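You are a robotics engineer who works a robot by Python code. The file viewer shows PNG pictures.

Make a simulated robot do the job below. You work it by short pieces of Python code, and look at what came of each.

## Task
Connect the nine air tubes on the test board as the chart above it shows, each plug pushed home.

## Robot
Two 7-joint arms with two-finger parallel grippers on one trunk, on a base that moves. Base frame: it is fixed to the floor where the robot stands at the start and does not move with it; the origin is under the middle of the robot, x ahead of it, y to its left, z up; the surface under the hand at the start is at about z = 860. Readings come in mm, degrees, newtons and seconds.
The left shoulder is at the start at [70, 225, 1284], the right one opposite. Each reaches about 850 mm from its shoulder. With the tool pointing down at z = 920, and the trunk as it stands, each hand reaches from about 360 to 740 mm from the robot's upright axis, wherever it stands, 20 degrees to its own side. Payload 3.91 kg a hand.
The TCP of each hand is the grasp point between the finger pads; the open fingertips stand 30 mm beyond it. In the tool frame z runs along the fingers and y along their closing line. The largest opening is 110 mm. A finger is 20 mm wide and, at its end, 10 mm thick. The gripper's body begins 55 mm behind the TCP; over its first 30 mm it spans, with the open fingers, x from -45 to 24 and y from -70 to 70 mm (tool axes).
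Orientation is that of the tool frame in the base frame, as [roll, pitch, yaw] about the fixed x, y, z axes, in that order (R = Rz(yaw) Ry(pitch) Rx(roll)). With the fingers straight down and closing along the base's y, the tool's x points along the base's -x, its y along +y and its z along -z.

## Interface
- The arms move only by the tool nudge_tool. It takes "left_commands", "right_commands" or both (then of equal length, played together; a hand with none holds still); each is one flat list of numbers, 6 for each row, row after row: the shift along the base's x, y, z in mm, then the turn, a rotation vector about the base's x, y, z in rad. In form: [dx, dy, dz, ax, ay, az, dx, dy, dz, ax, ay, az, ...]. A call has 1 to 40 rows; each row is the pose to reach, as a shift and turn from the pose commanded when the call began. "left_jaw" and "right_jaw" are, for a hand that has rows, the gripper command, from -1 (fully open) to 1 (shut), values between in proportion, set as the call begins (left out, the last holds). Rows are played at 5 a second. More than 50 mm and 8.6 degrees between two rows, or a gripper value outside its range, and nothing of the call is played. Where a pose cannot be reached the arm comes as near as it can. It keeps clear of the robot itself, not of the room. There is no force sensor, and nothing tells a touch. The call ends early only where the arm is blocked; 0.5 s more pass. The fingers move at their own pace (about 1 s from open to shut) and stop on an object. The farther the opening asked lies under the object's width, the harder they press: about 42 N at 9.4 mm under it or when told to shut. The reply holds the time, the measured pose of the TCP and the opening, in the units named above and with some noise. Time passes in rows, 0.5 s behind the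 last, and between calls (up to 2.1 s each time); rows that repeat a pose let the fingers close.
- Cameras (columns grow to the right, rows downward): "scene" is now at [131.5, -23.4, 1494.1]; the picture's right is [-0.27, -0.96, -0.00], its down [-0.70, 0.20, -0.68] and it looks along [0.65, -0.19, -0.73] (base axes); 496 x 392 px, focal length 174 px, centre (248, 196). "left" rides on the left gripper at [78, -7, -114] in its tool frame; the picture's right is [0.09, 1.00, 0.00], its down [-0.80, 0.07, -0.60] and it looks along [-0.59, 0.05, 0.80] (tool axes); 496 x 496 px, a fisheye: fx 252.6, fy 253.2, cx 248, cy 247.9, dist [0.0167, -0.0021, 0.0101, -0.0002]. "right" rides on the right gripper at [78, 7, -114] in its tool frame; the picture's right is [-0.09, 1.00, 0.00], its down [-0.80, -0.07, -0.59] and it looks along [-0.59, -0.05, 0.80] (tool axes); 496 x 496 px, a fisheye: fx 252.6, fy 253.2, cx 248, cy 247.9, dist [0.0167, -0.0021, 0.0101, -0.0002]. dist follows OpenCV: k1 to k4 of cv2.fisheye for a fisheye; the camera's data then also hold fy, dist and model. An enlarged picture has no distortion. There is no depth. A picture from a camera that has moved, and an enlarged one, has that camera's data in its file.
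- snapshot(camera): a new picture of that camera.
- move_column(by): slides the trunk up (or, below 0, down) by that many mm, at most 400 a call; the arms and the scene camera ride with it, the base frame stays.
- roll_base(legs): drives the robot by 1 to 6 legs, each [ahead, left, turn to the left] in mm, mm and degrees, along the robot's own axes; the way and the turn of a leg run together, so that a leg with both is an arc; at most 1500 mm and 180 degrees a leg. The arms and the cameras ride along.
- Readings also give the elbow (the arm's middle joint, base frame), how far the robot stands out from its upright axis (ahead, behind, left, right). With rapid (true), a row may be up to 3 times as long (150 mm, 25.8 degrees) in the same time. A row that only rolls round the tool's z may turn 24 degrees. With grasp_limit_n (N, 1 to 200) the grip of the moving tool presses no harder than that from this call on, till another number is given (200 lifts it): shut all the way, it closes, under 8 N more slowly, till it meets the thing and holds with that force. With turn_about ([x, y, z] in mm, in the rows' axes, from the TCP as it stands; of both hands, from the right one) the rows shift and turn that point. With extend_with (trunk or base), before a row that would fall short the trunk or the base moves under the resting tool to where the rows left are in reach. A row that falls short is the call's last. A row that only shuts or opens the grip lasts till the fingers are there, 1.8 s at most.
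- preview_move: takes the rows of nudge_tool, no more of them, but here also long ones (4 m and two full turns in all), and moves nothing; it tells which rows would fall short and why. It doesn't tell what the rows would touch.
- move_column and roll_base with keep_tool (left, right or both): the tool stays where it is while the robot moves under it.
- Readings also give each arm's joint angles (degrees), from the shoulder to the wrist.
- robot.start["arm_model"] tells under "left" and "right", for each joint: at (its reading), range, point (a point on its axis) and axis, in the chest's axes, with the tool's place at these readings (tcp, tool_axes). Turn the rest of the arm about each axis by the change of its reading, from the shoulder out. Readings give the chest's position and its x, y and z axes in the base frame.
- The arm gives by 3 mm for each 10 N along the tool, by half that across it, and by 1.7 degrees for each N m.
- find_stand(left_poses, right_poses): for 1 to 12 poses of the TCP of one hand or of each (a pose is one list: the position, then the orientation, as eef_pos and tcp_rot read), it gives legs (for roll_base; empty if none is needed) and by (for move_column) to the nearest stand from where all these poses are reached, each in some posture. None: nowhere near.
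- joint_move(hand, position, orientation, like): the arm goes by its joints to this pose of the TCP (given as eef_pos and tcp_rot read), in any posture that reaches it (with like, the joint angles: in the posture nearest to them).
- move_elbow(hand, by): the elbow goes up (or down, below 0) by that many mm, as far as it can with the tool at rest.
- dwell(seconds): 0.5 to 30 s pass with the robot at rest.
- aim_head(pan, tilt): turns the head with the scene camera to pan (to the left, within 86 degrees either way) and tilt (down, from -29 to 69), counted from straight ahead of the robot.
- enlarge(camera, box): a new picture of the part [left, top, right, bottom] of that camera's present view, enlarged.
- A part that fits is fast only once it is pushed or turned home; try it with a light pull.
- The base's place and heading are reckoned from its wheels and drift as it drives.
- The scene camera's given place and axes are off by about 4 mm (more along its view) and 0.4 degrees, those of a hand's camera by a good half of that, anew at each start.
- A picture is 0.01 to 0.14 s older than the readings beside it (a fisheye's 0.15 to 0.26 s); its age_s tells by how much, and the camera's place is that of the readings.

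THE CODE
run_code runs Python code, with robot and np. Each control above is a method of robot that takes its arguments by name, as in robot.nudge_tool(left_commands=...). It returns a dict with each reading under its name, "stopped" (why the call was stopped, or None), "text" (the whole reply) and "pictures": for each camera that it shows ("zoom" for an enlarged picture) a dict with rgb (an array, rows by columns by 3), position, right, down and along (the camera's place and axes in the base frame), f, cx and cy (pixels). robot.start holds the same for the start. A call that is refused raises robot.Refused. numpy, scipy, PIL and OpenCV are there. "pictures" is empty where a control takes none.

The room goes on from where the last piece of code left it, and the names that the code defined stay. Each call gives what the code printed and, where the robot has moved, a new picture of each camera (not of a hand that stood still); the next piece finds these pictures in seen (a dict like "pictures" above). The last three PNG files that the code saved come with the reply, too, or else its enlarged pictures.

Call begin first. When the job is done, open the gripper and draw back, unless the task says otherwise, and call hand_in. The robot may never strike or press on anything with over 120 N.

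Request:
begin()

```text
The code runs in /workdir/runs/start0.
t: 0.0
left_eef_pos: [302.5, 56.2, 1302.3]
left_tcp_rot: [180.0, -0.1, 179.9]
left_grip_width: 110.2
left_joint angles: [168.1, 24.8, -112.9, 119.9, -62.0, 66.6, -172.1]
left_elbow: [135.3, 332.8, 1558.6]
right_eef_pos: [413.7, -301.5, 1263.9]
right_tcp_rot: [179.9, 0.0, -180.0]
right_grip_width: 110.0
right_joint angles: [-9.7, 141.5, 28.4, 108.6, -79.9, 50.9, 131.6]
right_elbow: [128.7, -406.2, 1516.6]
trunk travel left (down, up): [-779.0, 161.0]
robot x, y, heading: [-0.6, -1.4, -0.1]
stands out: [467.0, 265.0, 403.0, 486.0]
chest position: [4.3, -1.2, 1284.0]
chest axes: [[1.0, 0.0, -0.0027], [0.0, 1.0, 0.0009], [0.0027, -0.0009, 1.0]]
head pan, tilt: [-15.9, 47.0]
at 0 s; pictures: scene, right, left
```

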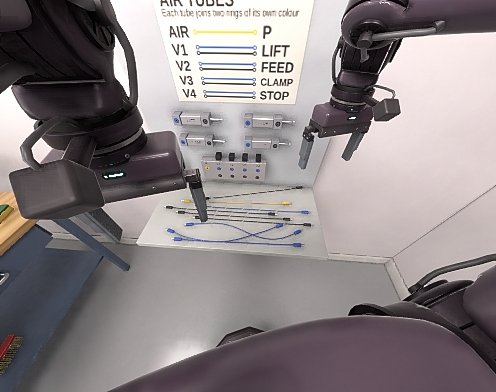

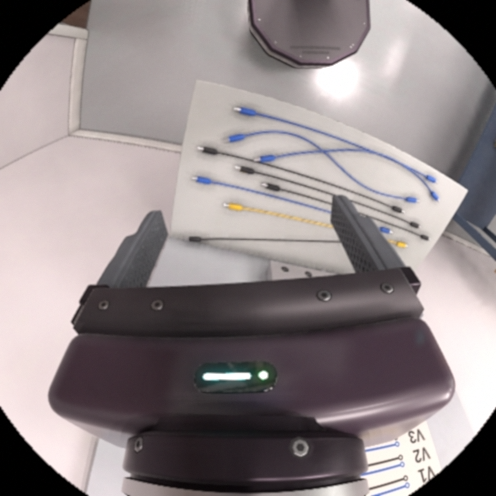

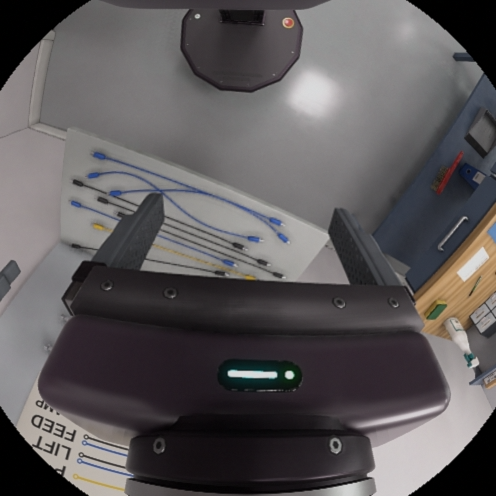

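```python
import numpy as np, cv2
from PIL import Image
print(robot.start.keys())
print(robot.start['arm_model'])
for k,v in robot.start['pictures'].items():
    print(k,{a:b for a,b in v.items() if a!='rgb'})
r=robot.enlarge(camera='scene',box=[150,0,320,120]); Image.fromarray(r['pictures']['zoom']['rgb']).save('z1.png')
r=robot.enlarge(camera='scene',box=[165,100,305,200]); Image.fromarray(r['pictures']['zoom']['rgb']).save('z2.png')
r=robot.enlarge(camera='scene',box=[150,170,330,270]); Image.fromarray(r['pictures']['zoom']['rgb']).save('z3.png')
print(r['text']); print({a:b for a,b in r['pictures']['zoom'].items() if a!='rgb'})
```

```text
dict_keys(['stopped', 'text', 't', 'left_eef_pos', 'left_tcp_rot', 'left_grip_width', 'left_joint angles', 'left_elbow', 'right_eef_pos', 'right_tcp_rot', 'right_grip_width', 'right_joint angles', 'right_elbow', 'trunk travel left (down, up)', 'robot x, y, heading', 'stands out', 'chest position', 'chest axes', 'head pan, tilt', 'pictures', 'arm_model'])
{'left': {'at': [168.13, 24.77, -112.93, 119.93, -62.03, 66.6, -172.13], 'range': [[-66.0, 170.0], [-23.0, 147.0], [-147.0, 147.0], [2.0, 144.0], [-84.0, 84.0], [-115.0, 115.0], [-172.0, 172.0]], 'point': [[66.5, 156.1, 0.2], [66.5, 226.1, 0.2], [83.1, 263.9, 80.2], [131.1, 335.3, 272.8], [226.2, 68.0, 238.7], [294.5, 58.6, 209.3], [294.7, 58.6, 154.3]], 'axis': [[0.0, -1.0, 0.0009], [-0.9792, 0.0002, 0.2031], [-0.1844, -0.4197, -0.8887], [0.8687, 0.3534, -0.3472], [-0.3893, 0.0535, -0.9196], [0.1367, 0.9906, -0.0003], [-0.0045, 0.0009, 1.0]], 'slides': [False, False, False, False, False, False, False], 'tcp': [295.3, 58.4, 19.3], 'tool_axes': [[-1.0, -0.0002, -0.0045], [-0.0002, 1.0, -0.0009], [0.0045, -0.0009, -1.0]]}, 'right': {'at': [-9.66, 141.47, 28.45, 108.58, -79.86, 50.91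, 131.59], 'range': [[-66.0, 170.0], [-23.0, 147.0], [-147.0, 147.0], [2.0, 144.0], [-84.0, 84.0], [-115.0, 115.0], [-172.0, 172.0]], 'point': [[66.5, -153.9, 0.5], [66.5, -223.9, 0.6], [78.2, -279.9, 70.1], [123.6, -403.1, 235.1], [367.7, -255.3, 220.3], [406.6, -298.9, 173.3], [406.9, -298.9, 118.3]], 'axis': [[0.0, -1.0, 0.0009], [-0.9863, 0.0001, 0.1651], [0.1292, -0.6222, 0.7721], [-0.3794, 0.6884, 0.6183], [0.4144, -0.471, 0.7787], [0.7476, 0.6642, 0.0039], [0.0057, -0.0005, -1.0]], 'slides': [False, False, False, False, False, False, False], 'tcp': [407.7, -299.0, -16.7], 'tool_axes': [[-1.0, -0.0005, -0.0057], [-0.0005, 1.0, -0.0005], [0.0057, -0.0005, -1.0]]}}
scene {'position': array([ 131.5,  -23.4, 1494.1]), 'right': array([-2.740e-01, -9.617e-01, -1.000e-04]), 'down': array([-0.705 ,  0.2009, -0.6802]), 'along': array([ 0.6542, -0.1863, -0.733 ]), 'f': 173.9, 'cx': 248.0, 'cy': 196.0, 'age_s': 0.027}
right {'position': array([ 334.9, -295.3, 1378.6]), 'right': array([8.880e-02, 9.961e-01, 7.000e-04]), 'down': array([ 0.8005, -0.0718,  0.5949]), 'along': array([ 0.5926, -0.0523, -0.8037]), 'f': 252.6, 'cx': 248.0, 'cy': 247.9, 'fy': 253.2, 'dist': array([ 0.0167, -0.0021,  0.0101, -0.0002]), 'model': 'fisheye', 'age_s': 0.18}
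left {'position': array([ 225.6,   49.2, 1415.8]), 'right': array([-0.0887,  0.9961, -0.    ]), 'down': array([0.8025, 0.0715, 0.5923]), 'along': array([ 0.59  ,  0.0525, -0.8057]), 'f': 252.6, 'cx': 248.0, 'cy': 247.9, 'fy': 253.2, 'dist': array([ 0.0167, -0.0021,  0.0101, -0.0002]), 'model': 'fisheye', 'age_s': 0.191}
2.76 times; it has an f, cx and cy of its own
{'position': array([ 131.5,  -23.4, 1494.1]), 'right': array([-2.740e-01, -9.617e-01, -1.000e-04]), 'down': array([-0.705 ,  0.2009, -0.6802]), 'along': array([ 0.6542, -0.1863, -0.733 ]), 'f': 479.1, 'cx': 270.0, 'cy': 129.9, 'age_s': 0.027}
at 0 s; pictures: z1.png, z2.png, z3.png
```

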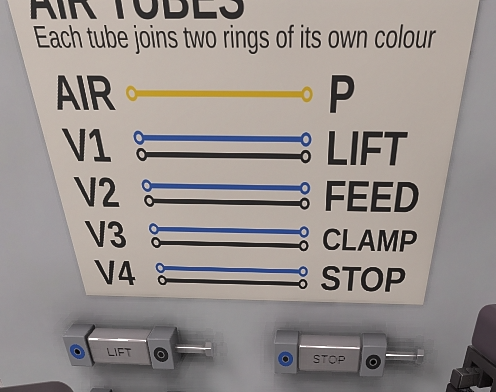

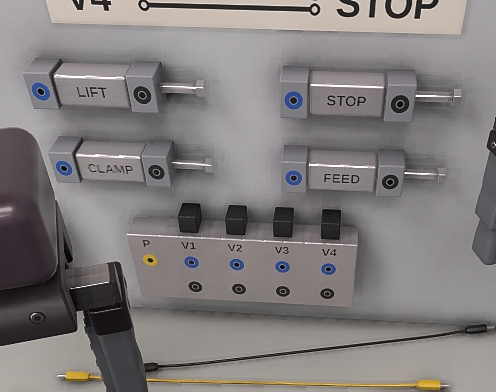

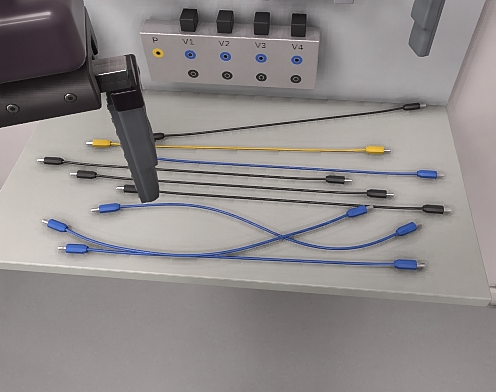

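```python
from scipy.spatial.transform import Rotation as Rot
np.set_printoptions(precision=1,suppress=True,linewidth=160)
def ray(p,u,v):
    x=(u-p['cx'])/p['f']; y=(v-p['cy'])/p.get('fy',p['f'])
    if p.get('model')=='fisheye':
        td=np.hypot(x,y); th=td; k=p['dist']
        for i in range(20):
            f=th*(1+k[0]*th**2+k[1]*th**4+k[2]*th**6+k[3]*th**8)-td
            df=1+3*k[0]*th**2+5*k[1]*th**4+7*k[2]*th**6+9*k[3]*th**8
            th-=f/df
        s=np.sin(th)/td if td>1e-9 else 1
        d=np.array(p['right'])*x*s+np.array(p['down'])*y*s+np.array(p['along'])*np.cos(th)
    else:
        d=np.array(p['right'])*x+np.array(p['down'])*y+np.array(p['along'])
    return np.array(p['position'],float), d/np.linalg.norm(d)
def proj(p,X):
    d=np.array(X,float)-p['position']
    x,y,z=d@p['right'],d@p['down'],d@p['along']
    if p.get('model')=='fisheye':
        r=np.hypot(x,y); th=np.arctan2(r,z); k=p['dist']
        td=th*(1+k[0]*th**2+k[1]*th**4+k[2]*th**6+k[3]*th**8)
        return np.array([p['cx']+p['f']*td*x/r,p['cy']+p['fy']*td*y/r])
    return np.array([p['cx']+p['f']*x/z,p['cy']+p.get('fy',p['f'])*y/z])
def onz(p,u,v,z):
    o,d=ray(p,u,v); return o+d*(z-o[2])/d[2]
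def onplane(p,u,v,P,n):
    o,d=ray(p,u,v); return o+d*((np.array(P)-o)@n)/(d@n)
def tri(rays):
    A=np.zeros((3,3)); b=np.zeros(3)
    for o,d in rays:
        M=np.eye(3)-np.outer(d,d); A+=M; b+=M@o
    X=np.linalg.solve(A,b)
    return X,[float(np.linalg.norm(np.cross(X-o,d))) for o,d in rays]
S=robot.start['pictures']
for uv in [(137,244),(327,260),(313,188),(162,189)]:
    print(onz(S['scene'],*uv,860))
for uv in [(197,80),(468,190),(169,234)]:
    print(onz(S['right'],*uv,860))
print(tri([ray(S['scene'],327,260),ray(S['right'],197,80),ray(S['left'],68,128)]))
print(tri([ray(S['scene'],137,244),ray(S['right'],468,190),ray(S['left'],328,233)]))
r=robot.enlarge(camera='scene',box=[100,100,220,220]); Image.fromarray(r['pictures']['zoom']['rgb']).save('z1.png')
```

```text
[568.5 309.3 860. ]
[ 305.8 -377.6  860. ]
[ 659.4 -524.9  860. ]
[866.7 229.3 860. ]
[ 311.5 -390.8  860. ]
[570.6 308.1 860. ]
[ 655.9 -524.4  860. ]
(array([ 310. , -391.2,  848.6]), [6.3160799672364965, 1.9965068418332927, 4.805020073323053])
(array([565.1, 301.1, 864.4]), [5.341804075715915, 3.2152579078687773, 6.403943582511472])
at 0 s; pictures: z1.png
```

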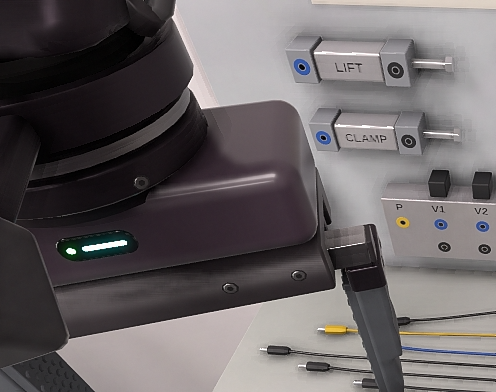

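```python
a=np.radians(-20.6); Rb=np.array([[np.cos(a),np.sin(a),0],[-np.sin(a),np.cos(a),0],[0,0,1]])
for uv in [(386,263),(408,296),(330,259),(135,244),(50,248),(127,270),(100,262),(40,350)]:
    print(uv,Rb@onz(S['scene'],*uv,0))
for uv in [(75,135),(85,40),(180,150)]:
    print(uv,Rb@onz(S['right'],*uv,0))
for uv in [(50,213),(0,245)]:
    print(uv,Rb@onz(S['scene'],*uv,860))
for uv in [(177,119),(248,122),(290,121),(183,142),(248,144),(207,167),(220,168),(258,169),(221,175),(258,176)]:
    print(uv,Rb@onplane(S['scene'],*uv,Rb.T@np.array([765,0,0]),Rb[0]))
r=robot.aim_head(pan=-60,tilt=40); Image.fromarray(r['pictures']['scene']['rgb']).save('z1.png') if r['pictures'] else print('nopic')
r=robot.snapshot(camera='scene'); Image.fromarray(r['pictures']['scene']['rgb']).save('z1.png')
r=robot.aim_head(pan=50,tilt=40)
r=robot.snapshot(camera='scene'); Image.fromarray(r['pictures']['scene']['rgb']).save('z2.png')
r=robot.aim_head(pan=-15,tilt=20)
```

```text
(386, 263) [  824.1 -1114.      0. ]
(408, 296) [  574. -1166.     0.]
(330, 259) [ 820.6 -640.5    0. ]
(135, 244) [ 817.9 1139.     0. ]
(50, 248) [ 715.7 1895.5    0. ]
(127, 270) [ 584.4 1082.     0. ]
(100, 262) [ 630.2 1352.8    0. ]
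(40, 350) [  56.3 1361.2    0. ]
(75, 135) [  858.5 -1130.3    -0. ]
(85, 40) [  288.6 -1110.2     0. ]
(180, 150) [ 847.6 -432.6    0. ]
(50, 213) [538.5 964.1 860. ]
(0, 245) [ 375.  1025.8  860. ]
(177, 119) [ 765.   344.6 1211.4]
(248, 122) [ 765.    76.5 1209.9]
(290, 121) [ 765.   -75.1 1219. ]
(183, 142) [ 765.   348.3 1115.9]
(248, 144) [ 765.    76.5 1119.7]
(207, 167) [765.  268.6 991.1]
(220, 168) [765.  207.3 989.1]
(258, 169) [765.   30.6 994.7]
(221, 175) [765.  207.5 946.7]
(258, 176) [765.   28.8 952.9]
nopic
at 6 s; pictures: scene, z1.png, z2.png
```

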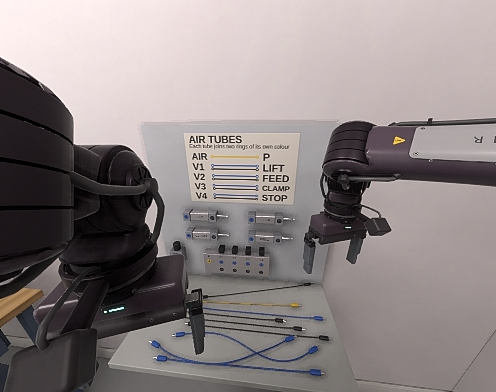

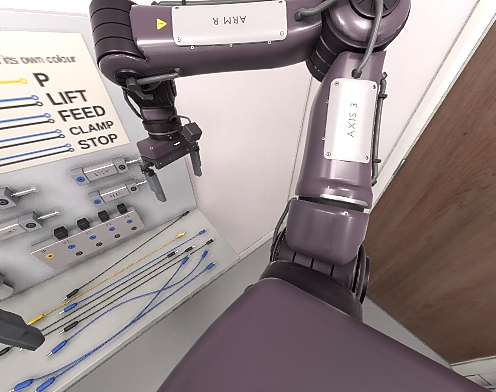

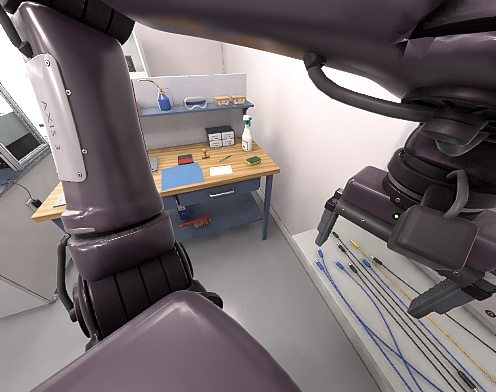

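```python
r=robot.roll_base(legs=[[0,0,-20.5],[30,135,0]])
print(r['text'])
r=robot.aim_head(pan=0,tilt=38)
```

```text
t: 8.6
left_eef_pos: [379.3, 66.6, 1301.5]
left_tcp_rot: [180.0, -0.1, 159.8]
left_grip_width: 110.2
left_joint angles: [168.2, 24.7, -113.0, 119.9, -62.1, 66.7, -172.2]
left_elbow: [317.2, 384.9, 1557.1]
right_eef_pos: [361.6, -307.2, 1264.7]
right_tcp_rot: [180.0, -0.1, 159.7]
right_grip_width: 110.0
right_joint angles: [-9.7, 141.6, 28.5, 108.5, -79.9, 51.0, 131.5]
right_elbow: [56.2, -307.8, 1519.1]
trunk travel left (down, up): [-779.0, 161.0]
robot x, y, heading: [73.7, 120.3, -20.3]
stands out: [467.0, 265.0, 405.0, 484.0]
chest position: [79.6, 116.9, 1283.6]
chest axes: [[0.9379, -0.3468, -0.0029], [0.3468, 0.9379, -0.0003], [0.0028, -0.0007, 1.0]]
head pan, tilt: [-14.9, 20.1]
at 10 s; pictures: scene, right, left
```

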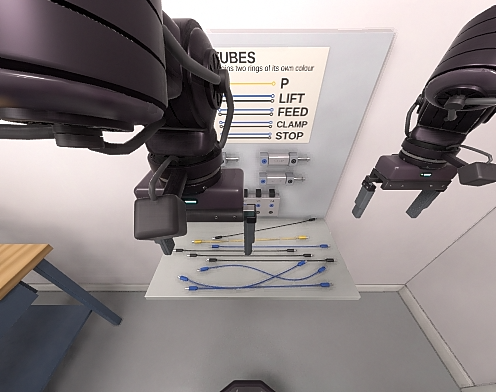

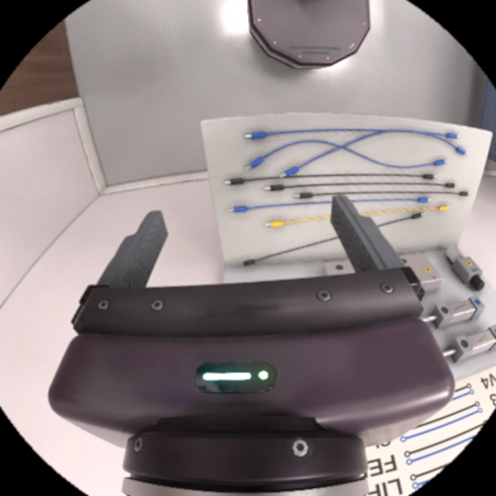

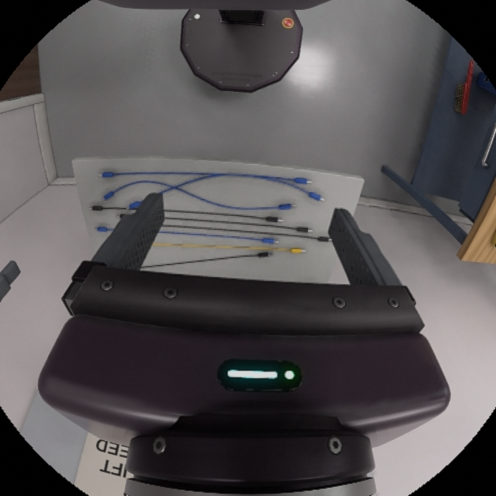

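```python
import copy, time
H0=np.radians(-20.3); O=np.array([73.7,120.3,0.])
RW=Rot.from_euler('z',H0).as_matrix()   # W axes in base
def b2w(p): return RW.T@(np.array(p,float)-O)
def w2b(p): return RW@np.array(p,float)+O
def picW(p):
    q=dict(p); q['position']=b2w(p['position'])
    for k in ('right','down','along'):
        v=RW.T@np.array(p[k]); q[k]=v/np.linalg.norm(v)
    return q
ST={}
def upd(r):
    for k,v in r.items():
        if k not in('pictures','text'): ST[k]=v
    if r.get('stopped'): print('STOPPED:',r['stopped'])
    return r
def pose(h):
    return b2w(ST[h+'_eef_pos']), RW.T@Rot.from_euler('xyz',ST[h+'_tcp_rot'],degrees=True).as_matrix()
R0=np.diag([-1.,1,-1])
def ori(yaw=0,pitch=0,roll=0):
    # pitch>0: fingers lean forward (towards heading yaw); roll about heading axis
    return Rot.from_euler('z',yaw,degrees=True).as_matrix()@Rot.from_euler('x',roll,degrees=True).as_matrix()@Rot.from_euler('y',-pitch,degrees=True).as_matrix()@R0
def eulB(R): return list(Rot.from_matrix(RW@R).as_euler('xyz',degrees=True))
AM=robot.start['arm_model']
def fk(h,q,allp=False):
    m=AM[h]; R=np.eye(3); t=np.zeros(3); pts=[]; axs=[]
    for i in range(7):
        a=np.array(m['axis'][i]); a=a/np.linalg.norm(a); p=np.array(m['point'][i])
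        pts.append(R@p+t); axs.append(R@a)
        Ri=Rot.from_rotvec(a*np.radians(q[i]-m['at'][i])).as_matrix()
        t=R@(p-Ri@p)+t; R=R@Ri
    P=R@np.array(m['tcp'])+t; Rt=R@np.array(m['tool_axes']).T
    return (P,Rt,np.array(pts),np.array(axs)) if allp else (P,Rt)
def chest():
    return b2w(ST['chest position']), RW.T@np.array(ST['chest axes']).T
upd(robot.dwell(seconds=0.5))
print(chest())
for h in('left','right'):
    P,R=fk(h,ST[h+'_joint angles']); c,Rc=chest(); print(h,Rc@P+c,pose(h)[0]); print(np.round(Rc@R,2),np.round(pose(h)[1],2))
    print(fk(h,[0]*7,True))
d=RW@np.array([0,230,0])
rows=[]
for i in range(1,7): rows+=list(d*i/6)+[0,0,0]
print(robot.preview_move(left_commands=rows)['text'])
```

```text
(array([   7.3,   -3.1, 1284.3]), array([[ 1.,  0.,  0.],
       [-0.,  1., -0.],
       [-0.,  0.,  1.]]))
left [ 302.6   55.6 1302.5] [ 304.4   54.1 1301.3]
[[-1. -0. -0.]
 [-0.  1.  0.]
 [ 0.  0. -1.]] [[-1. -0. -0.]
 [-0.  1.  0.]
 [ 0.  0. -1.]]
(array([  68.9,  225. , -849.9]), array([[-1., -0.,  0.],
       [-0.,  1., -0.],
       [-0., -0., -1.]]), array([[  66.5,  156.1,    0.2],
       [  66.5,  226.1,    0.1],
       [  66.8,  226. ,  -89.9],
       [  87.4,  225.8, -299.9],
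       [  68.2,  225.5, -585. ],
       [  68.3,  225.4, -659.9],
       [  68.6,  225.3, -714.9]]), array([[ 0., -1.,  0.],
       [ 1.,  0.,  0.],
       [-0.,  0.,  1.],
       [ 0., -1.,  0.],
       [ 1.,  0.,  0.],
       [ 0., -1.,  0.],
       [-0.,  0.,  1.]]))
right [ 415.  -301.8 1266.5] [ 416.8 -302.6 1263.9]
[[-1. -0.  0.]
 [-0.  1.  0.]
 [-0.  0. -1.]] [[-1.  0.  0.]
 [ 0.  1.  0.]
 [ 0.  0. -1.]]
(array([  68.8, -224.6, -849.4]), array([[-1., -0.,  0.],
       [-0.,  1., -0.],
       [-0., -0., -1.]]), array([[  66.5, -153.9,    0.5],
       [  66.5, -223.9,    0.6],
       [  66.8, -224. ,  -89.4],
       [  87.3, -224.2, -299.3],
       [  68.1, -224.4, -584.4],
       [  68.3, -224.4, -659.4],
       [  68.4, -224.4, -714.4]]), array([[ 0., -1.,  0.],
       [-1., -0., -0.],
       [ 0., -0., -1.],
       [ 0., -1.,  0.],
       [-1., -0., -0.],
       [ 0., -1.,  0.],
       [ 0., -0., -1.]]))
left hand would fall short: row 1, 2, 3, 4, 5, 6 (row 1: joint 1, 7 at its end (1 is at the shoulder); short by 30.0 mm and 0.0 degrees; another posture of the arm reaches the last pose; with extend_with the robot looks for a place from which the rows are in reach)
at 10 s; pictures: scene
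```

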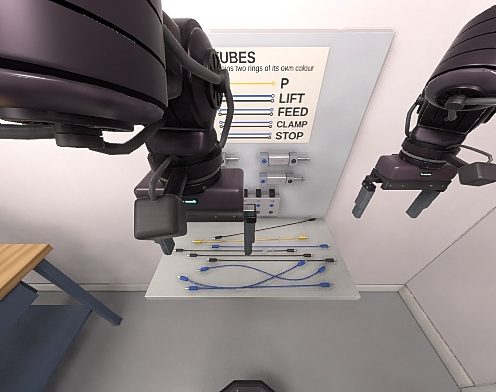

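```python
from scipy.optimize import least_squares
def ik(h,P,R,q0,c=None,w=0.02,qref=None):
    if c is None: c=chest()[0]
    lim=np.array(AM[h]['range']); mid=lim.mean(1); half=(lim[:,1]-lim[:,0])/2
    def f(q):
        p,r=fk(h,q)
        reg = w*100*((q-mid)/half)**3 if qref is None else w*(q-qref)
        return np.r_[p+c-P, 300*Rot.from_matrix(r@R.T).as_rotvec(), reg]
    s=least_squares(f,np.clip(q0,lim[:,0]+.1,lim[:,1]-.1),bounds=(lim[:,0],lim[:,1]),max_nfev=60)
    q=s.x; e=np.linalg.norm(s.fun[:6]); mg=np.min(np.minimum(q-lim[:,0],lim[:,1]-q))
    return q,e,mg
rng=np.random.default_rng(0)
def iks(h,P,R,c=None,n=10):
    lim=np.array(AM[h]['range']); out=[]
    for i in range(n):
        q,e,mg=ik(h,np.array(P,float),R,rng.uniform(lim[:,0]*.8,lim[:,1]*.8),c)
        if e<3 and not any(np.abs(q-o[0]).max()<10 for o in out): out.append((q,e,mg))
    return sorted(out,key=lambda o:-o[2])
t0=time.time()
for cz in (1284,):
  c=np.array([7,-3,cz])
  for name,P,R in [('grab near',[450,220,890],ori(90,30)),('grab far',[660,220,890],ori(90,30)),('valve',[700,0,970],ori(0,30)),('cyl',[700,200,1230],ori(0,30)),('air',[700,300,1050],ori(0,30))]:
    print(cz,name)
    for q,e,mg in iks('left',P,R,c,8): print('   ',q,round(e,1),round(mg),'elbow',fk('left',q,True)[2][3]+c)
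print(time.time()-t0)
```

```text
1284 grab near
    [ 100.1   11.9 -138.5   93.3  -72.9    1.8 -102.2] 0.0 8 elbow [ 367.8  271.8 1322. ]
    [  13.2   22.9  -34.   101.4    0.2 -115.   117.8] 1.8 0 elbow [ 154.5  329.4 1014.7]
1284 grab far
    [ 51.5   0.9 -37.1  35.7  19.3 -92.8  92. ] 0.0 22 elbow [ 318.9  215.7 1110.4]
    [ 78.8 -14.6 127.3  20.1  45.3  59.9 -30. ] 0.0 8 elbow [ 360.2  163.  1216.1]
1284 valve
    [ 58.2   0.2 -44.1  50.2 -47.5 -63.3  84.7] 0.0 23 elbow [ 336.4  209.8 1138.8]
    [ 54.1  -1.1 -38.6  52.8 -40.1 -68.   74.3] 0.0 22 elbow [ 325.8  204.7 1121.6]
1284 cyl
    [ 120.7   25.4 -112.8   64.2  -69.9   10.2  130.4] 0.0 14 elbow [ 317.   335.3 1420.4]
    [  59.7    0.6   -7.1   76.4   14.1 -106.4   -7.7] 0.1 9 elbow [ 342.9  223.3 1150.4]
1284 air
    [ 44.1   7.9  13.3  70.9 -51.1 -84.7  36.1] 0.0 30 elbow [ 294.5  268.6 1085.3]
    [ 40.2   1.4   9.1  77.3   7.  -87.7 -16.2] 0.0 24 elbow [ 282.6  233.6 1068.2]
    [ 85.6  43.3 -83.1  67.  -64.2 -15.5 108.6] 0.0 20 elbow [ 305.2  414.2 1269.2]
3.8665995597839355
at 10 s; pictures: none, as the robot has not moved
```

```python
t0=time.time()
for cx,cz in ((7,1200),(7,1360),(7,1440),(80,1284),(80,1360),(80,1440)):
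  c=np.array([cx,-3,cz]); print('== chest',c)
  for name,P,R in [('grab near',[450,220,890],ori(90,30)),('grab far',[660,220,890],ori(90,30)),('valve',[700,0,970],ori(0,30)),('cyl',[700,200,1230],ori(0,30))]:
    o=iks('left',P,R,c,7)
    for q,e,mg in o[:2]: print('   ',name,q,round(e,1),round(mg),'elbow',fk('left',q,True)[2][3]+c)
    if not o: print('   ',name,'none')
print(time.time()-t0)
```

```text
== chest [   7   -3 1200]
    grab near none
    grab far [  53.3    6.1  -39.3   49.9   20.5 -106.2   88.5] 0.0 9 elbow [ 323.5  242.1 1034. ]
    valve [ 57.1  -5.  -26.6  56.6 -49.4 -79.8  74.9] 0.0 18 elbow [ 334.   187.7 1054.1]
    cyl [ 130.    17.1 -121.6   53.   -72.3   24.7  127. ] 0.0 12 elbow [ 303.4  295.2 1380.1]
    cyl [  72.3    0.6   -7.9   68.8   15.6 -111.7   -9.1] 0.0 3 elbow [ 365.6  223.2 1128.7]
== chest [   7   -3 1360]
    grab near [  84.6   12.4 -133.2   80.1  -73.9   -8.  -107.9] 0.0 10 elbow [ 367.2  273.4 1319.5]
    grab near [  16.4   24.6  -47.8   89.5   24.6 -105.2  105.5] 0.0 10 elbow [ 165.9  334.3 1096.4]
    grab far none
    valve [ 51.8  -1.7 -45.9  44.6 -28.2 -58.3  68.6] 0.0 21 elbow [ 317.9  199.6 1186.4]
    valve [ 44.4  -6.2 -34.7  48.2  -7.3 -63.5  41.6] 0.1 17 elbow [ 293.7  179.4 1160. ]
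    cyl [ 109.7   30.  -105.4   68.9  -67.8   -1.   129.9] 0.0 16 elbow [ 328.9  356.4 1446.5]
    cyl [ 50.7   0.9  -9.5  78.5  24.7 -99.9 -15.8] 0.0 15 elbow [ 318.6  224.1 1185.9]
== chest [   7   -3 1440]
    grab near [ 15.8  16.4 -49.7  71.5  39.6 -92.   93.4] 0.0 23 elbow [ 166.3  292.7 1162.7]
    grab near [  66.3   12.3 -120.6   60.7  -73.9  -21.5 -120.9] 0.0 10 elbow [ 341.5  270.  1312. ]
    grab far none
    valve [ 51.2  -9.6 -45.5  24.3 -12.3 -45.4  54.5] 0.1 13 elbow [ 311.4  158.5 1267.8]
    valve [ 64.4 -23.  104.6   7.3  30.   20.8 -93.7] 0.0 0 elbow [ 327.6  123.6 1313.6]
    cyl [ 41.1  -0.4  -1.6  79.5  -7.6 -90.8   9.2] 0.0 23 elbow [ 286.5  220.3 1227.8]
    cyl [ 41.4  -0.9  -5.8  79.1  15.9 -90.8 -10.1] 0.0 22 elbow [ 287.6  216.  1229. ]
== chest [  80   -3 1284]
    grab near none
    grab far [  37.3   12.8  -42.4   66.4   23.  -105.8   93.8] 0.0 9 elbow [ 337.8  276.3 1058.3]
    grab far [  87.9    1.6 -134.2   47.5  -77.7    7.7 -131.8] 0.0 6 elbow [ 446.2  217.3 1259.8]
    valve [ 38.6   1.3 -33.3  76.6 -41.  -81.1  73.5] 0.0 24 elbow [ 347.6  218.6 1060.5]
    cyl [ 128.5   36.  -114.4   87.8  -71.     7.7  141.6] 0.0 13 elbow [ 349.6  384.9 1435.8]
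== chest [  80   -3 1360]
    grab near [  86.5   13.9 -136.7   96.   -73.1  -11.6  -94.7] 0.0 10 elbow [ 439.7  282.  1328.2]
    grab near [   8.3   32.4  -51.2  102.9   24.1 -107.3  113.5] 0.0 8 elbow [ 197.3  370.4 1102.9]
    grab far [ 36.4   5.4 -42.1  49.6  35.3 -92.4  84.5] 0.0 23 elbow [ 337.3  237.7 1128.1]
    grab far [ 59.8 -23.   62.9  23.6  74.    6.9   9.6] 0.1 0 elbow [ 396.2  122.2 1226.4]
    valve [ 47.3   8.6 -54.5  66.7 -45.7 -62.9  94.9] 0.1 32 elbow [ 374.9  251.4 1166.5]
    valve [ 42.7   7.2 -48.8  68.3 -38.8 -66.8  84. ] 0.0 30 elbow [ 359.7  245.5 1149.2]
    cyl [ 116.4   40.1 -109.    91.7  -68.9   -3.3  141.4] 0.0 15 elbow [ 365.7  401.9 1462.2]
    cyl [  40.     4.8  -10.9   98.6   20.4 -108.9   -9.4] 0.0 6 elbow [ 354.6  244.  1144. ]
== chest [  80   -3 1440]
    grab near [  8.4  25.6 -55.6  86.3  38.4 -95.5 103.1] 0.0 19 elbow [ 198.9  337.6 1167. ]
    grab near [  68.3   15.7 -126.9   78.3  -74.   -23.5 -106.2] 0.0 10 elbow [ 414.7  288.8 1321. ]
    grab far [ 40.3   0.1 -38.9  28.    9.1 -76.6 109.7] 0.0 23 elbow [ 353.   210.6 1221.8]
    grab far [ 60.8 -14.6 122.7  17.   30.7  51.7 -31.2] 0.0 8 elbow [ 398.8  163.5 1287.7]
    valve [ 43.3   6.2 -60.1  56.7 -26.5 -55.3  81.4] 0.0 29 elbow [ 360.3  238.2 1229.2]
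    valve [ 32.4   0.7 -44.7  59.2  -4.5 -60.4  48.5] 0.1 24 elbow [ 319.8  212.2 1194.6]
    cyl [ 98.6  43.  -98.   91.7 -67.7 -16.  136.6] 0.0 16 elbow [ 377.2  413.3 1472.7]
    cyl [ 30.7   4.1 -11.9  97.8  27.8 -98.9 -15.7] 0.0 16 elbow [ 317.1  240.  1193. ]
15.304875135421753
at 10 s; pictures: none, as the robot has not moved
```

```python
r=upd(robot.move_column(by=135)); print(ST['chest position'],pose('left')[0],pose('right')[0])
def jmove(h,P,R,q0):
    q,e,mg=ik(h,np.array(P,float),R,np.array(q0,float))
    print(h,'ik',q,round(e,1),round(mg))
    r=upd(robot.joint_move(hand=h,position=[float(x) for x in w2b(P)],orientation=[float(x) for x in eulB(R)],like=[float(x) for x in q]))
    print(pose(h)[0],ST[h+'_joint angles'],ST['t'])
    return r
try: jmove('left',[470,260,1180],ori(0,30),[20,15,-10,90,0,-90,0])
except robot.Refused as e: print('refused',e)
try: jmove('right',[470,-260,1180],ori(0,30),[20,15,-10,90,0,-90,0])
except robot.Refused as e: print('refused',e)
```

```text
[79.4, 114.0, 1418.4] [ 306.2   53.7 1437.3] [ 418.6 -304.3 1399.3]
left ik [   1.8   11.8   -4.6  130.6   35.8 -104.   -25.3] 0.0 11
[ 470.3  260.3 1179.6] [80.8, 72.3, -79.6, 128.1, -75.0, -25.5, 141.3] 19.7
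right ik [   2.1   11.9   -5.2  130.6   35.4 -104.   -24.3] 0.0 11
[ 471.5 -261.  1178.8] [73.6, 71.2, -73.1, 127.7, -75.7, -27.7, 140.9] 23.3
at 23 s; pictures: scene, right, left
```

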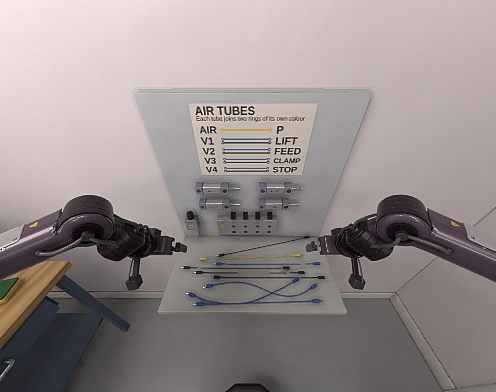

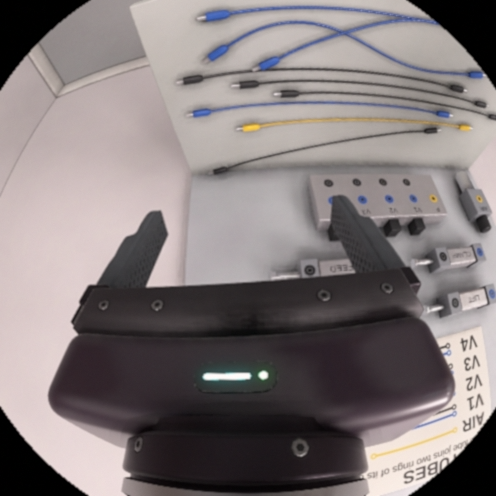

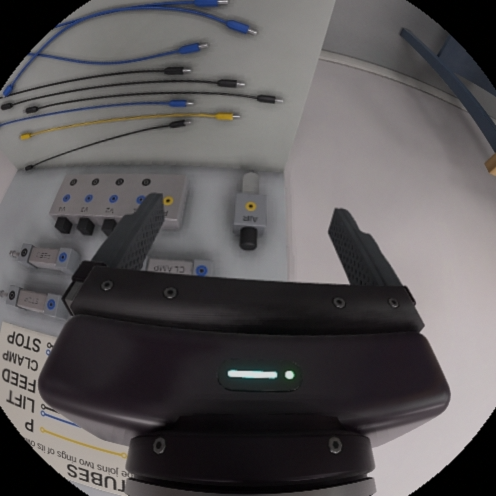

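```python
def zoom(cam,box,name=None,flip=False):
    r=robot.enlarge(camera=cam,box=[int(round(x)) for x in box]); p=picW(r['pictures']['zoom'])
    if name: Image.fromarray(p['rgb']).save(name)
    return p
def snap(cam):
    return picW(robot.snapshot(camera=cam)['pictures'][cam])
za=zoom('scene',[180,95,325,185],'z1.png')
zb=zoom('scene',[165,230,335,320],'z2.png')
zc=zoom('left',[150,55,290,145],'z3.png')
print(zc['rgb'].shape,{a:b for a,b in zc.items() if a!='rgb'})
```

```text
(496, 496, 3) {'position': array([ 345.5,  252.2, 1240.7]), 'right': array([-0.1,  1. , -0. ]), 'down': array([0.4, 0.1, 0.9]), 'along': array([ 0.9,  0.1, -0.4]), 'f': 692.1, 'cx': 352.3, 'cy': 742.9, 'age_s': 0.201}
at 23 s; pictures: z1.png, z2.png, z3.png
```

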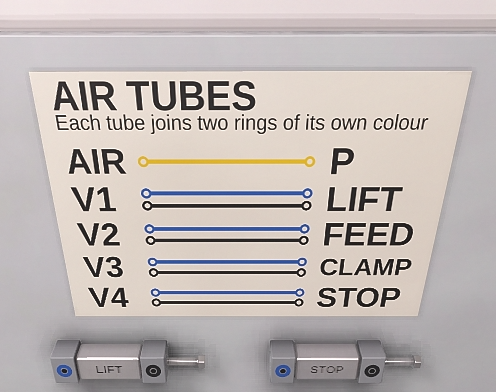

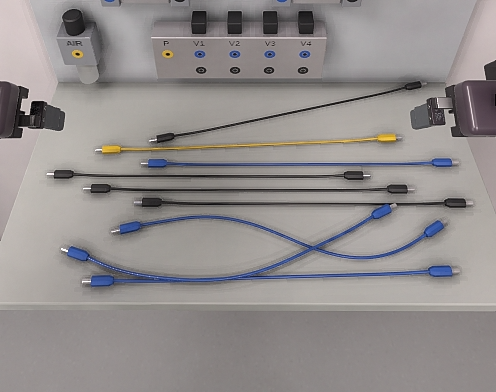

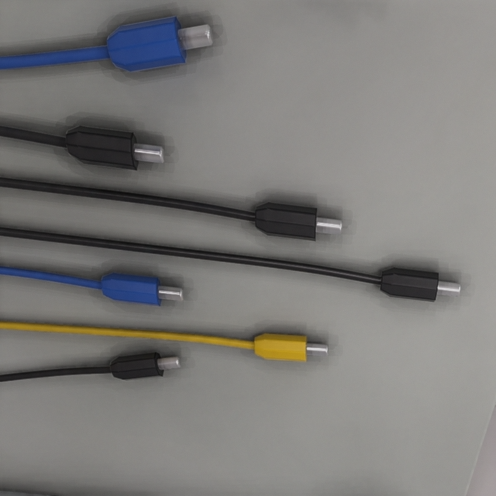

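```python
r=upd(robot.roll_base(legs=[[70,0,0]])); print(ST['robot x, y, heading'],chest()[0],ST['stands out'])
r=upd(robot.aim_head(pan=0,tilt=48))
sc=snap('scene'); print(sc['position'])
za=zoom('scene',[172,140,322,230],'z1.png')
zb=zoom('scene',[155,205,345,325],'z2.png')
```

```text
[142.5, 92.9, -20.3] [  82.9   -1.5 1422.6] [494.0, 265.0, 575.0, 574.0]
[ 209.3   -2.6 1631. ]
at 26 s; pictures: scene, right, left, z1.png, z2.png
```

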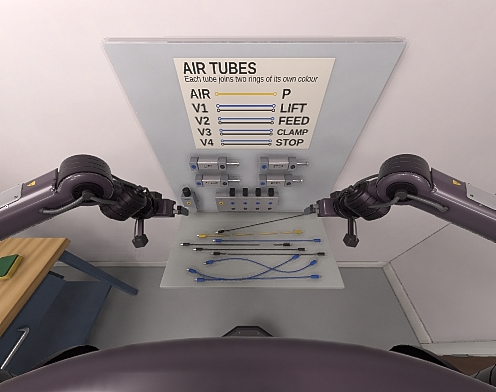

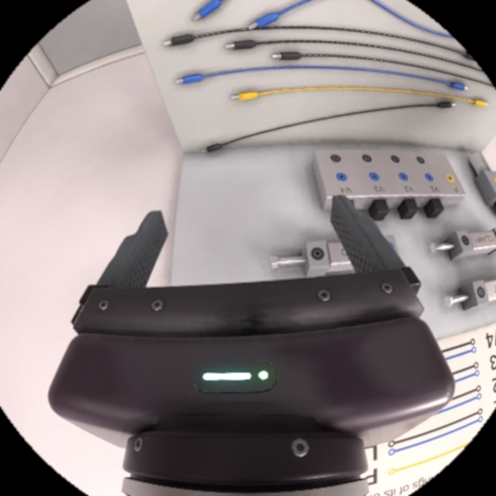

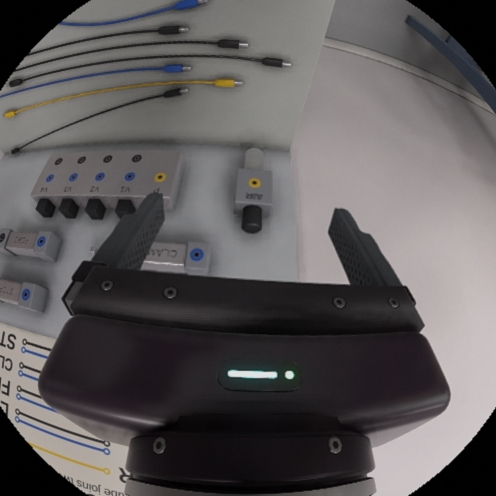

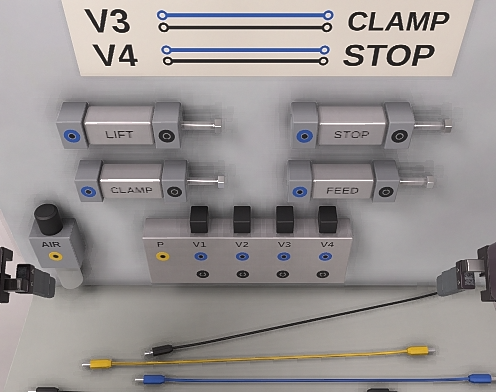

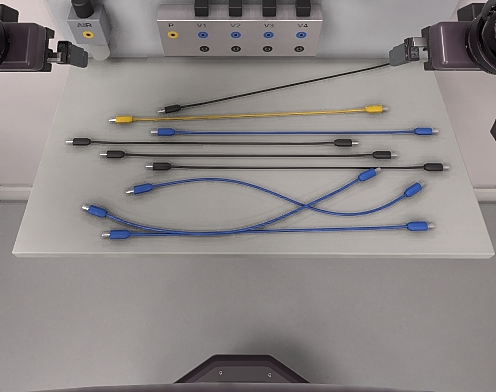

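```python
L=picW(seen['left']); Rr=picW(seen['right'])
px={'AIR':(55,256),'P':(162.5,256.5),'V1b':(201,256.5),'V2b':(243,256.5),'V3b':(285,256.5),'V4b':(327,256.5),'V1k':(203,274),'V2k':(243,274),'V3k':(283,274),'V4k':(323,274),
'LIFTb':(72,136),'LIFTk':(167,136),'STOPb':(304,136),'STOPk':(399,136),'CLAMPb':(88,192),'CLAMPk':(174,192),'FEEDb':(301,192),'FEEDk':(387,192)}
pl={'AIR':(254.5,183),'P':(160,177),'V1b':(130,177),'V2b':(100,177),'V1k':(136.5,158),'V2k':(107.5,159),'CLAMPb':(196,255),'FEEDb':(40,241),'STOPb':(26,294)}
pr={'V4b':(341.5,177),'V3b':(374,176.5),'V4k':(336,158),'V3k':(367,158),'P':(450,178),'FEEDk':(317,254),'V2b':(404,177)}
for k in px:
    rs=[ray(za,*px[k])]
    if k in pl: rs.append(ray(L,*pl[k]))
    if k in pr: rs.append(ray(Rr,*pr[k]))
    if len(rs)>1: print(k,*tri(rs))
print(robot.snapshot(camera='left').keys())
for i in range(5):
    upd(robot.dwell(seconds=0.5)); print(ST['left_eef_pos'],ST['left_tcp_rot'],ST['right_eef_pos'],ST['right_tcp_rot'],ST['left_grip_width'],ST['chest position'])
zl=zoom('left',[110,140,180,210],'z1.png')
zr=zoom('right',[310,140,400,210],'z2.png')
```

```text
AIR [731.3 277.9 992.9] [1.476616319395279, 1.4766163193953592]
P [737.8 123.7 985.5] [2.5777773089876392, 1.8634719821071335, 1.4179077566821585]
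V1b [734.3  69.8 989. ] [0.7037403819559723, 0.7037403819558036]
V2b [737.3   8.4 986.5] [1.2572996564555388, 1.2139776523157413, 1.368265929317159]
V3b [740.7 -51.8 983.6] [0.9482997333683417, 0.9482997333687874]
V4b [ 740.  -112.8  984.4] [0.9212612157315563, 0.9212612157315426]
V1k [733.9  69.4 946.9] [1.4990200747532538, 1.4990200747532276]
V2k [734.2   9.7 947. ] [1.1785071848805933, 1.1785071848807174]
V3k [742.1 -50.6 939.6] [0.592325937689619, 0.5923259376895147]
V4k [ 742.  -111.2  939.7] [0.5899293868008811, 0.5899293868005321]
STOPb [ 734.8  -64.6 1206.5] [2.319685027111715, 2.319685027111541]
CLAMPb [ 732.   203.5 1119.8] [1.746873581893775, 1.7468735818936403]
FEEDb [ 733.4  -66.5 1117.7] [2.049323877046191, 2.0493238770460454]
FEEDk [ 740.1 -177.7 1115.4] [1.6135058070850312, 1.6135058070850818]
dict_keys(['stopped', 'text', 'taken', 'pictures'])
[671.9, 174.7, 1181.1] [179.8, 29.8, 159.8] [491.6, -311.6, 1180.5] [-180.0, 30.0, 159.4] 110.2 [146.3, 90.9, 1422.4]
[672.2, 174.6, 1181.0] [179.7, 29.7, 159.7] [491.8, -311.7, 1180.4] [179.9, 29.9, 159.4] 110.2 [146.6, 90.8, 1422.4]
[672.2, 174.6, 1181.0] [179.7, 29.7, 159.7] [491.9, -311.7, 1180.4] [179.9, 29.9, 159.4] 110.2 [146.6, 90.8, 1422.4]
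[672.2, 174.6, 1181.0] [179.7, 29.7, 159.7] [491.8, -311.7, 1180.4] [179.9, 29.9, 159.4] 110.2 [146.6, 90.8, 1422.4]
[672.2, 174.6, 1181.0] [179.7, 29.7, 159.7] [491.8, -311.7, 1180.4] [180.0, 29.9, 159.4] 110.2 [146.6, 90.8, 1422.4]
at 29 s; pictures: scene, z1.png, z2.png
```

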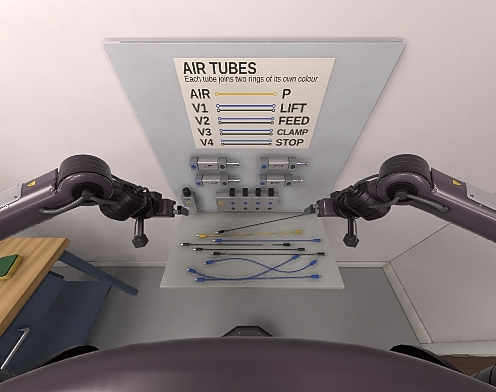

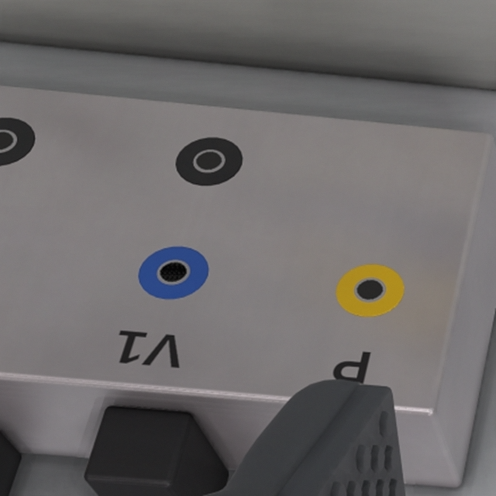

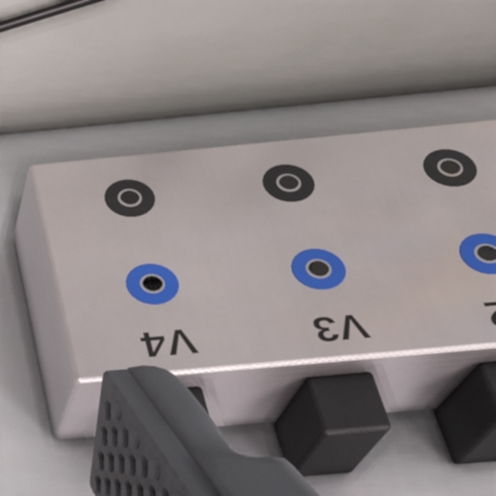

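```python
from scipy.ndimage import map_coordinates, gaussian_filter
CMD={h:pose(h) for h in('left','right')}
def sync(h=None):
    for k in ([h] if h else ['left','right']): CMD[k]=pose(k)
def mkrows(h,path,n_each):
    P0,R0_=CMD[h]; rows=[]; Pa,Ra=P0,R0_
    for (P,R),n in zip(path,n_each):
        rv=Rot.from_matrix(R@Ra.T).as_rotvec()
        for i in range(1,n+1):
            s=i/n; Pi=Pa+(np.array(P)-Pa)*s; Ri=Rot.from_rotvec(rv*s).as_matrix()@Ra
            rows+=list(RW@(Pi-P0))+list(RW@Rot.from_matrix(Ri@R0_.T).as_rotvec())
        Pa,Ra=np.array(P,float),R
    return [float(x) for x in rows]
def go(left=None,right=None,step=30,astep=6,lj=None,rj=None,hold=0,preview=False,quiet=False,**kw):
    paths={}
    for h,p in(('left',left),('right',right)):
        if p is None: continue
        if isinstance(p,tuple): p=[p]
        paths[h]=[(np.array(a,float),b) for a,b in p]
    m=max(len(p) for p in paths.values())
    for h in paths:
        while len(paths[h])<m: paths[h].append(paths[h][-1])
    ns=[]
    for i in range(m):
        n=1
        for h,p in paths.items():
            Pa,Ra=CMD[h] if i==0 else p[i-1]
            n=max(n,int(np.ceil(np.linalg.norm(p[i][0]-Pa)/step-1e-6)),int(np.ceil(np.degrees(Rot.from_matrix(p[i][1]@Ra.T).magnitude())/astep-1e-6)))
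        ns.append(n)
    if hold:
        for h in paths: paths[h].append(paths[h][-1])
        ns.append(hold)
    args={h+'_commands':mkrows(h,p,ns) for h,p in paths.items()}
    if preview:
        t=robot.preview_move(**args)['text']; print(t); return t
    if lj is not None: args['left_jaw']=float(lj)
    if rj is not None: args['right_jaw']=float(rj)
    r=upd(robot.nudge_tool(**args,**kw))
    ok=True
    for h,p in paths.items():
        CMD[h]=p[-1]; P,R=pose(h)
        e=P-p[-1][0]; ea=np.degrees(Rot.from_matrix(R@p[-1][1].T).as_rotvec())
        bad=np.linalg.norm(e)>6 or np.linalg.norm(ea)>3 or r['stopped']
        if not quiet or bad: print(h,'at',P,'err',e,ea,'grip',ST[h+'_grip_width'],'q',np.round(ST[h+'_joint angles']).astype(int))
        if bad: ok=False
    if not ok:
        print(r['text'].split('\nt:')[0][:600] if not r['text'].startswith('t:') else r['text'][-500:])
    r['ok']=ok
    return r
def jaw(w): return 1-2*w/110.
def projN(p,X):
    d=X-p['position']; x,y,z=d@p['right'],d@p['down'],d@p['along']
    if p.get('model')=='fisheye':
        r=np.hypot(x,y)+1e-9; th=np.arctan2(r,z); k=p['dist']
        td=th*(1+k[0]*th**2+k[1]*th**4+k[2]*th**6+k[3]*th**8)
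        return p['cx']+p['f']*td*x/r,p['cy']+p['fy']*td*y/r
    return p['cx']+p['f']*x/z,p['cy']+p.get('fy',p['f'])*y/z
def rect(p,C,ex,ey,hw,hh,res):
    a=np.arange(-hw,hw+1e-6,res); b=np.arange(-hh,hh+1e-6,res)
    X=np.array(C,float)+a[None,:,None]*np.array(ex)+b[:,None,None]*np.array(ey)
    u,v=projN(p,X)
    return cv2.remap(p['rgb'],(u-PO).astype(np.float32),(v-PO).astype(np.float32),cv2.INTER_CUBIC)
PO=0.5   # pixel centre i has coordinate i+0.5
def zoomat(cam,full,X,mm,name=None):
    # enlarge around world point X, half width mm
    u,v=proj(full,X); d=np.linalg.norm(np.array(X)-full['position'])
    hw=max(mm/d*full['f'],20); H,Wd=full['rgb'].shape[:2]
    hh=hw*H/Wd
    box=[max(0,u-hw),max(0,v-hh),min(Wd,u+hw),min(H,v+hh)]
    return zoom(cam,box,name)
RING=11.0
def findring(p,C,search=9,res=0.2,dbg=None):
    im=rect(p,C,[0,-1,0],[0,0,-1],24,24,res).astype(float); n=im.shape[0]; c0=(n-1)/2
    g=gaussian_filter(im,(1.2,1.2,0))
    gy,gx=np.gradient(g,axis=(0,1))
    ang=np.linspace(0,2*np.pi,72,endpoint=False); ca,sa=np.cos(ang),np.sin(ang)
    G=np.sqrt((gx**2+gy**2).sum(2)); G=np.minimum(G,np.percentile(G,97))
    yy,xx=np.mgrid[-70:71,-70:71]; K=np.exp(-((np.hypot(xx,yy)*res-RING)/0.5)**2); K-=K.mean()
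    M=cv2.filter2D(G,-1,K); s=int(search/res); sub=M[int(c0)-s:int(c0)+s+1,int(c0)-s:int(c0)+s+1]
    iy,ix=np.unravel_index(sub.argmax(),sub.shape); cx=int(c0)-s+ix; cy=int(c0)-s+iy
    for it in range(2):
        rr=np.arange(RING-1.8,RING+1.8,0.05)/res
        prof=np.stack([map_coordinates(g[...,k],[cy+sa[:,None]*rr,cx+ca[:,None]*rr],order=1) for k in range(3)],-1)
        d=np.linalg.norm(np.gradient(prof,axis=1),axis=2); wgt=np.maximum(d-0.6*d.max(1,keepdims=True),0)+1e-9
        re=(wgt*rr).sum(1)/wgt.sum(1)
        ex,ey=cx+ca*re,cy+sa*re
        s_=least_squares(lambda z:np.hypot(ex-z[0],ey-z[1])-z[2],[cx,cy,RING/res],loss='cauchy',f_scale=0.6)
        cx,cy,rad=s_.x
    inl=np.mean(np.abs(s_.fun)*res<0.3)
    if dbg is not None:
        v=im.astype(np.uint8).copy(); cv2.circle(v,(int(cx*16),int(cy*16)),int(rad*16),(255,0,0),1,cv2.LINE_AA,4); dbg.append(v)
    return np.array(C)+np.array([0,-(cx-c0)*res,-(cy-c0)*res]),rad*res,inl
PORT={}
for k in px: PORT[k]=onplane(za,*px[k],[736,0,0],np.array([1.,0,0]))
dbg=[]
for k in ('P','V1b','V1k'): print(k,PORT[k],findring(zl,PORT[k],dbg=dbg))
for k in ('V4b','V3b','V4k'): print(k,PORT[k],findring(zr,PORT[k],dbg=dbg))
def mont(ims,name,cols=3):
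    h=max(i.shape[0] for i in ims); w=max(i.shape[1] for i in ims); rows=(len(ims)+cols-1)//cols
    M=np.zeros((rows*h,min(cols,len(ims))*w,3),np.uint8)
    for i,im in enumerate(ims): M[i//cols*h:i//cols*h+im.shape[0],i%cols*w:i%cols*w+im.shape[1]]=im
    Image.fromarray(M).save(name)
mont(dbg,'z1.png')
print(PORT)
```

```text
P [736.  125.9 987.9] (array([736. , 122.4, 986.4]), np.float64(9.77607246595563), np.float64(0.6944444444444444))
V1b [736.   70.3 987.9] (array([736. ,  67.5, 986.2]), np.float64(9.712992699626277), np.float64(0.6805555555555556))
V1k [736.   70.  946.5] (array([736. ,  68.8, 942.7]), np.float64(10.903414784435064), np.float64(0.3194444444444444))
V4b [ 736.  -111.8  987.9] (array([ 736. , -114.4,  988.8]), np.float64(9.527578506081001), np.float64(1.0))
V3b [736.  -51.1 987.9] (array([736. , -54.7, 988.6]), np.float64(9.491444872112812), np.float64(1.0))
V4k [ 736.  -109.8  946.6] (array([ 736. , -115. ,  946.7]), np.float64(9.598463907691432), np.float64(0.625))
{'AIR': array([736. , 280.9, 989. ]), 'P': array([736. , 125.9, 987.9]), 'V1b': array([736. ,  70.3, 987.9]), 'V2b': array([736. ,   9.6, 987.9]), 'V3b': array([736. , -51.1, 987.9]), 'V4b': array([ 736. , -111.8,  987.9]), 'V1k': array([736. ,  70. , 946.5]), 'V2k': array([736. ,  10. , 946.6]), 'V3k': array([736. , -49.9, 946.6]), 'V4k': array([ 736. , -109.8,  946.6]), 'LIFTb': array([ 736. ,  205.4, 1208. ]), 'LIFTk': array([ 736. ,   95.3, 1208.1]), 'STOPb': array([ 736. ,  -63.5, 1208.1]), 'STOPk': array([ 736. , -173.5, 1208.1]), 'CLAMPb': array([ 736. ,  206. , 1117.6]), 'CLAMPk': array([ 736. ,   96.3, 1117.7]), 'FEEDb': array([ 736. ,  -65.8, 1117.7]), 'FEEDk': array([ 736. , -175.6, 1117.7])}
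at 29 s; pictures: z1.png
```

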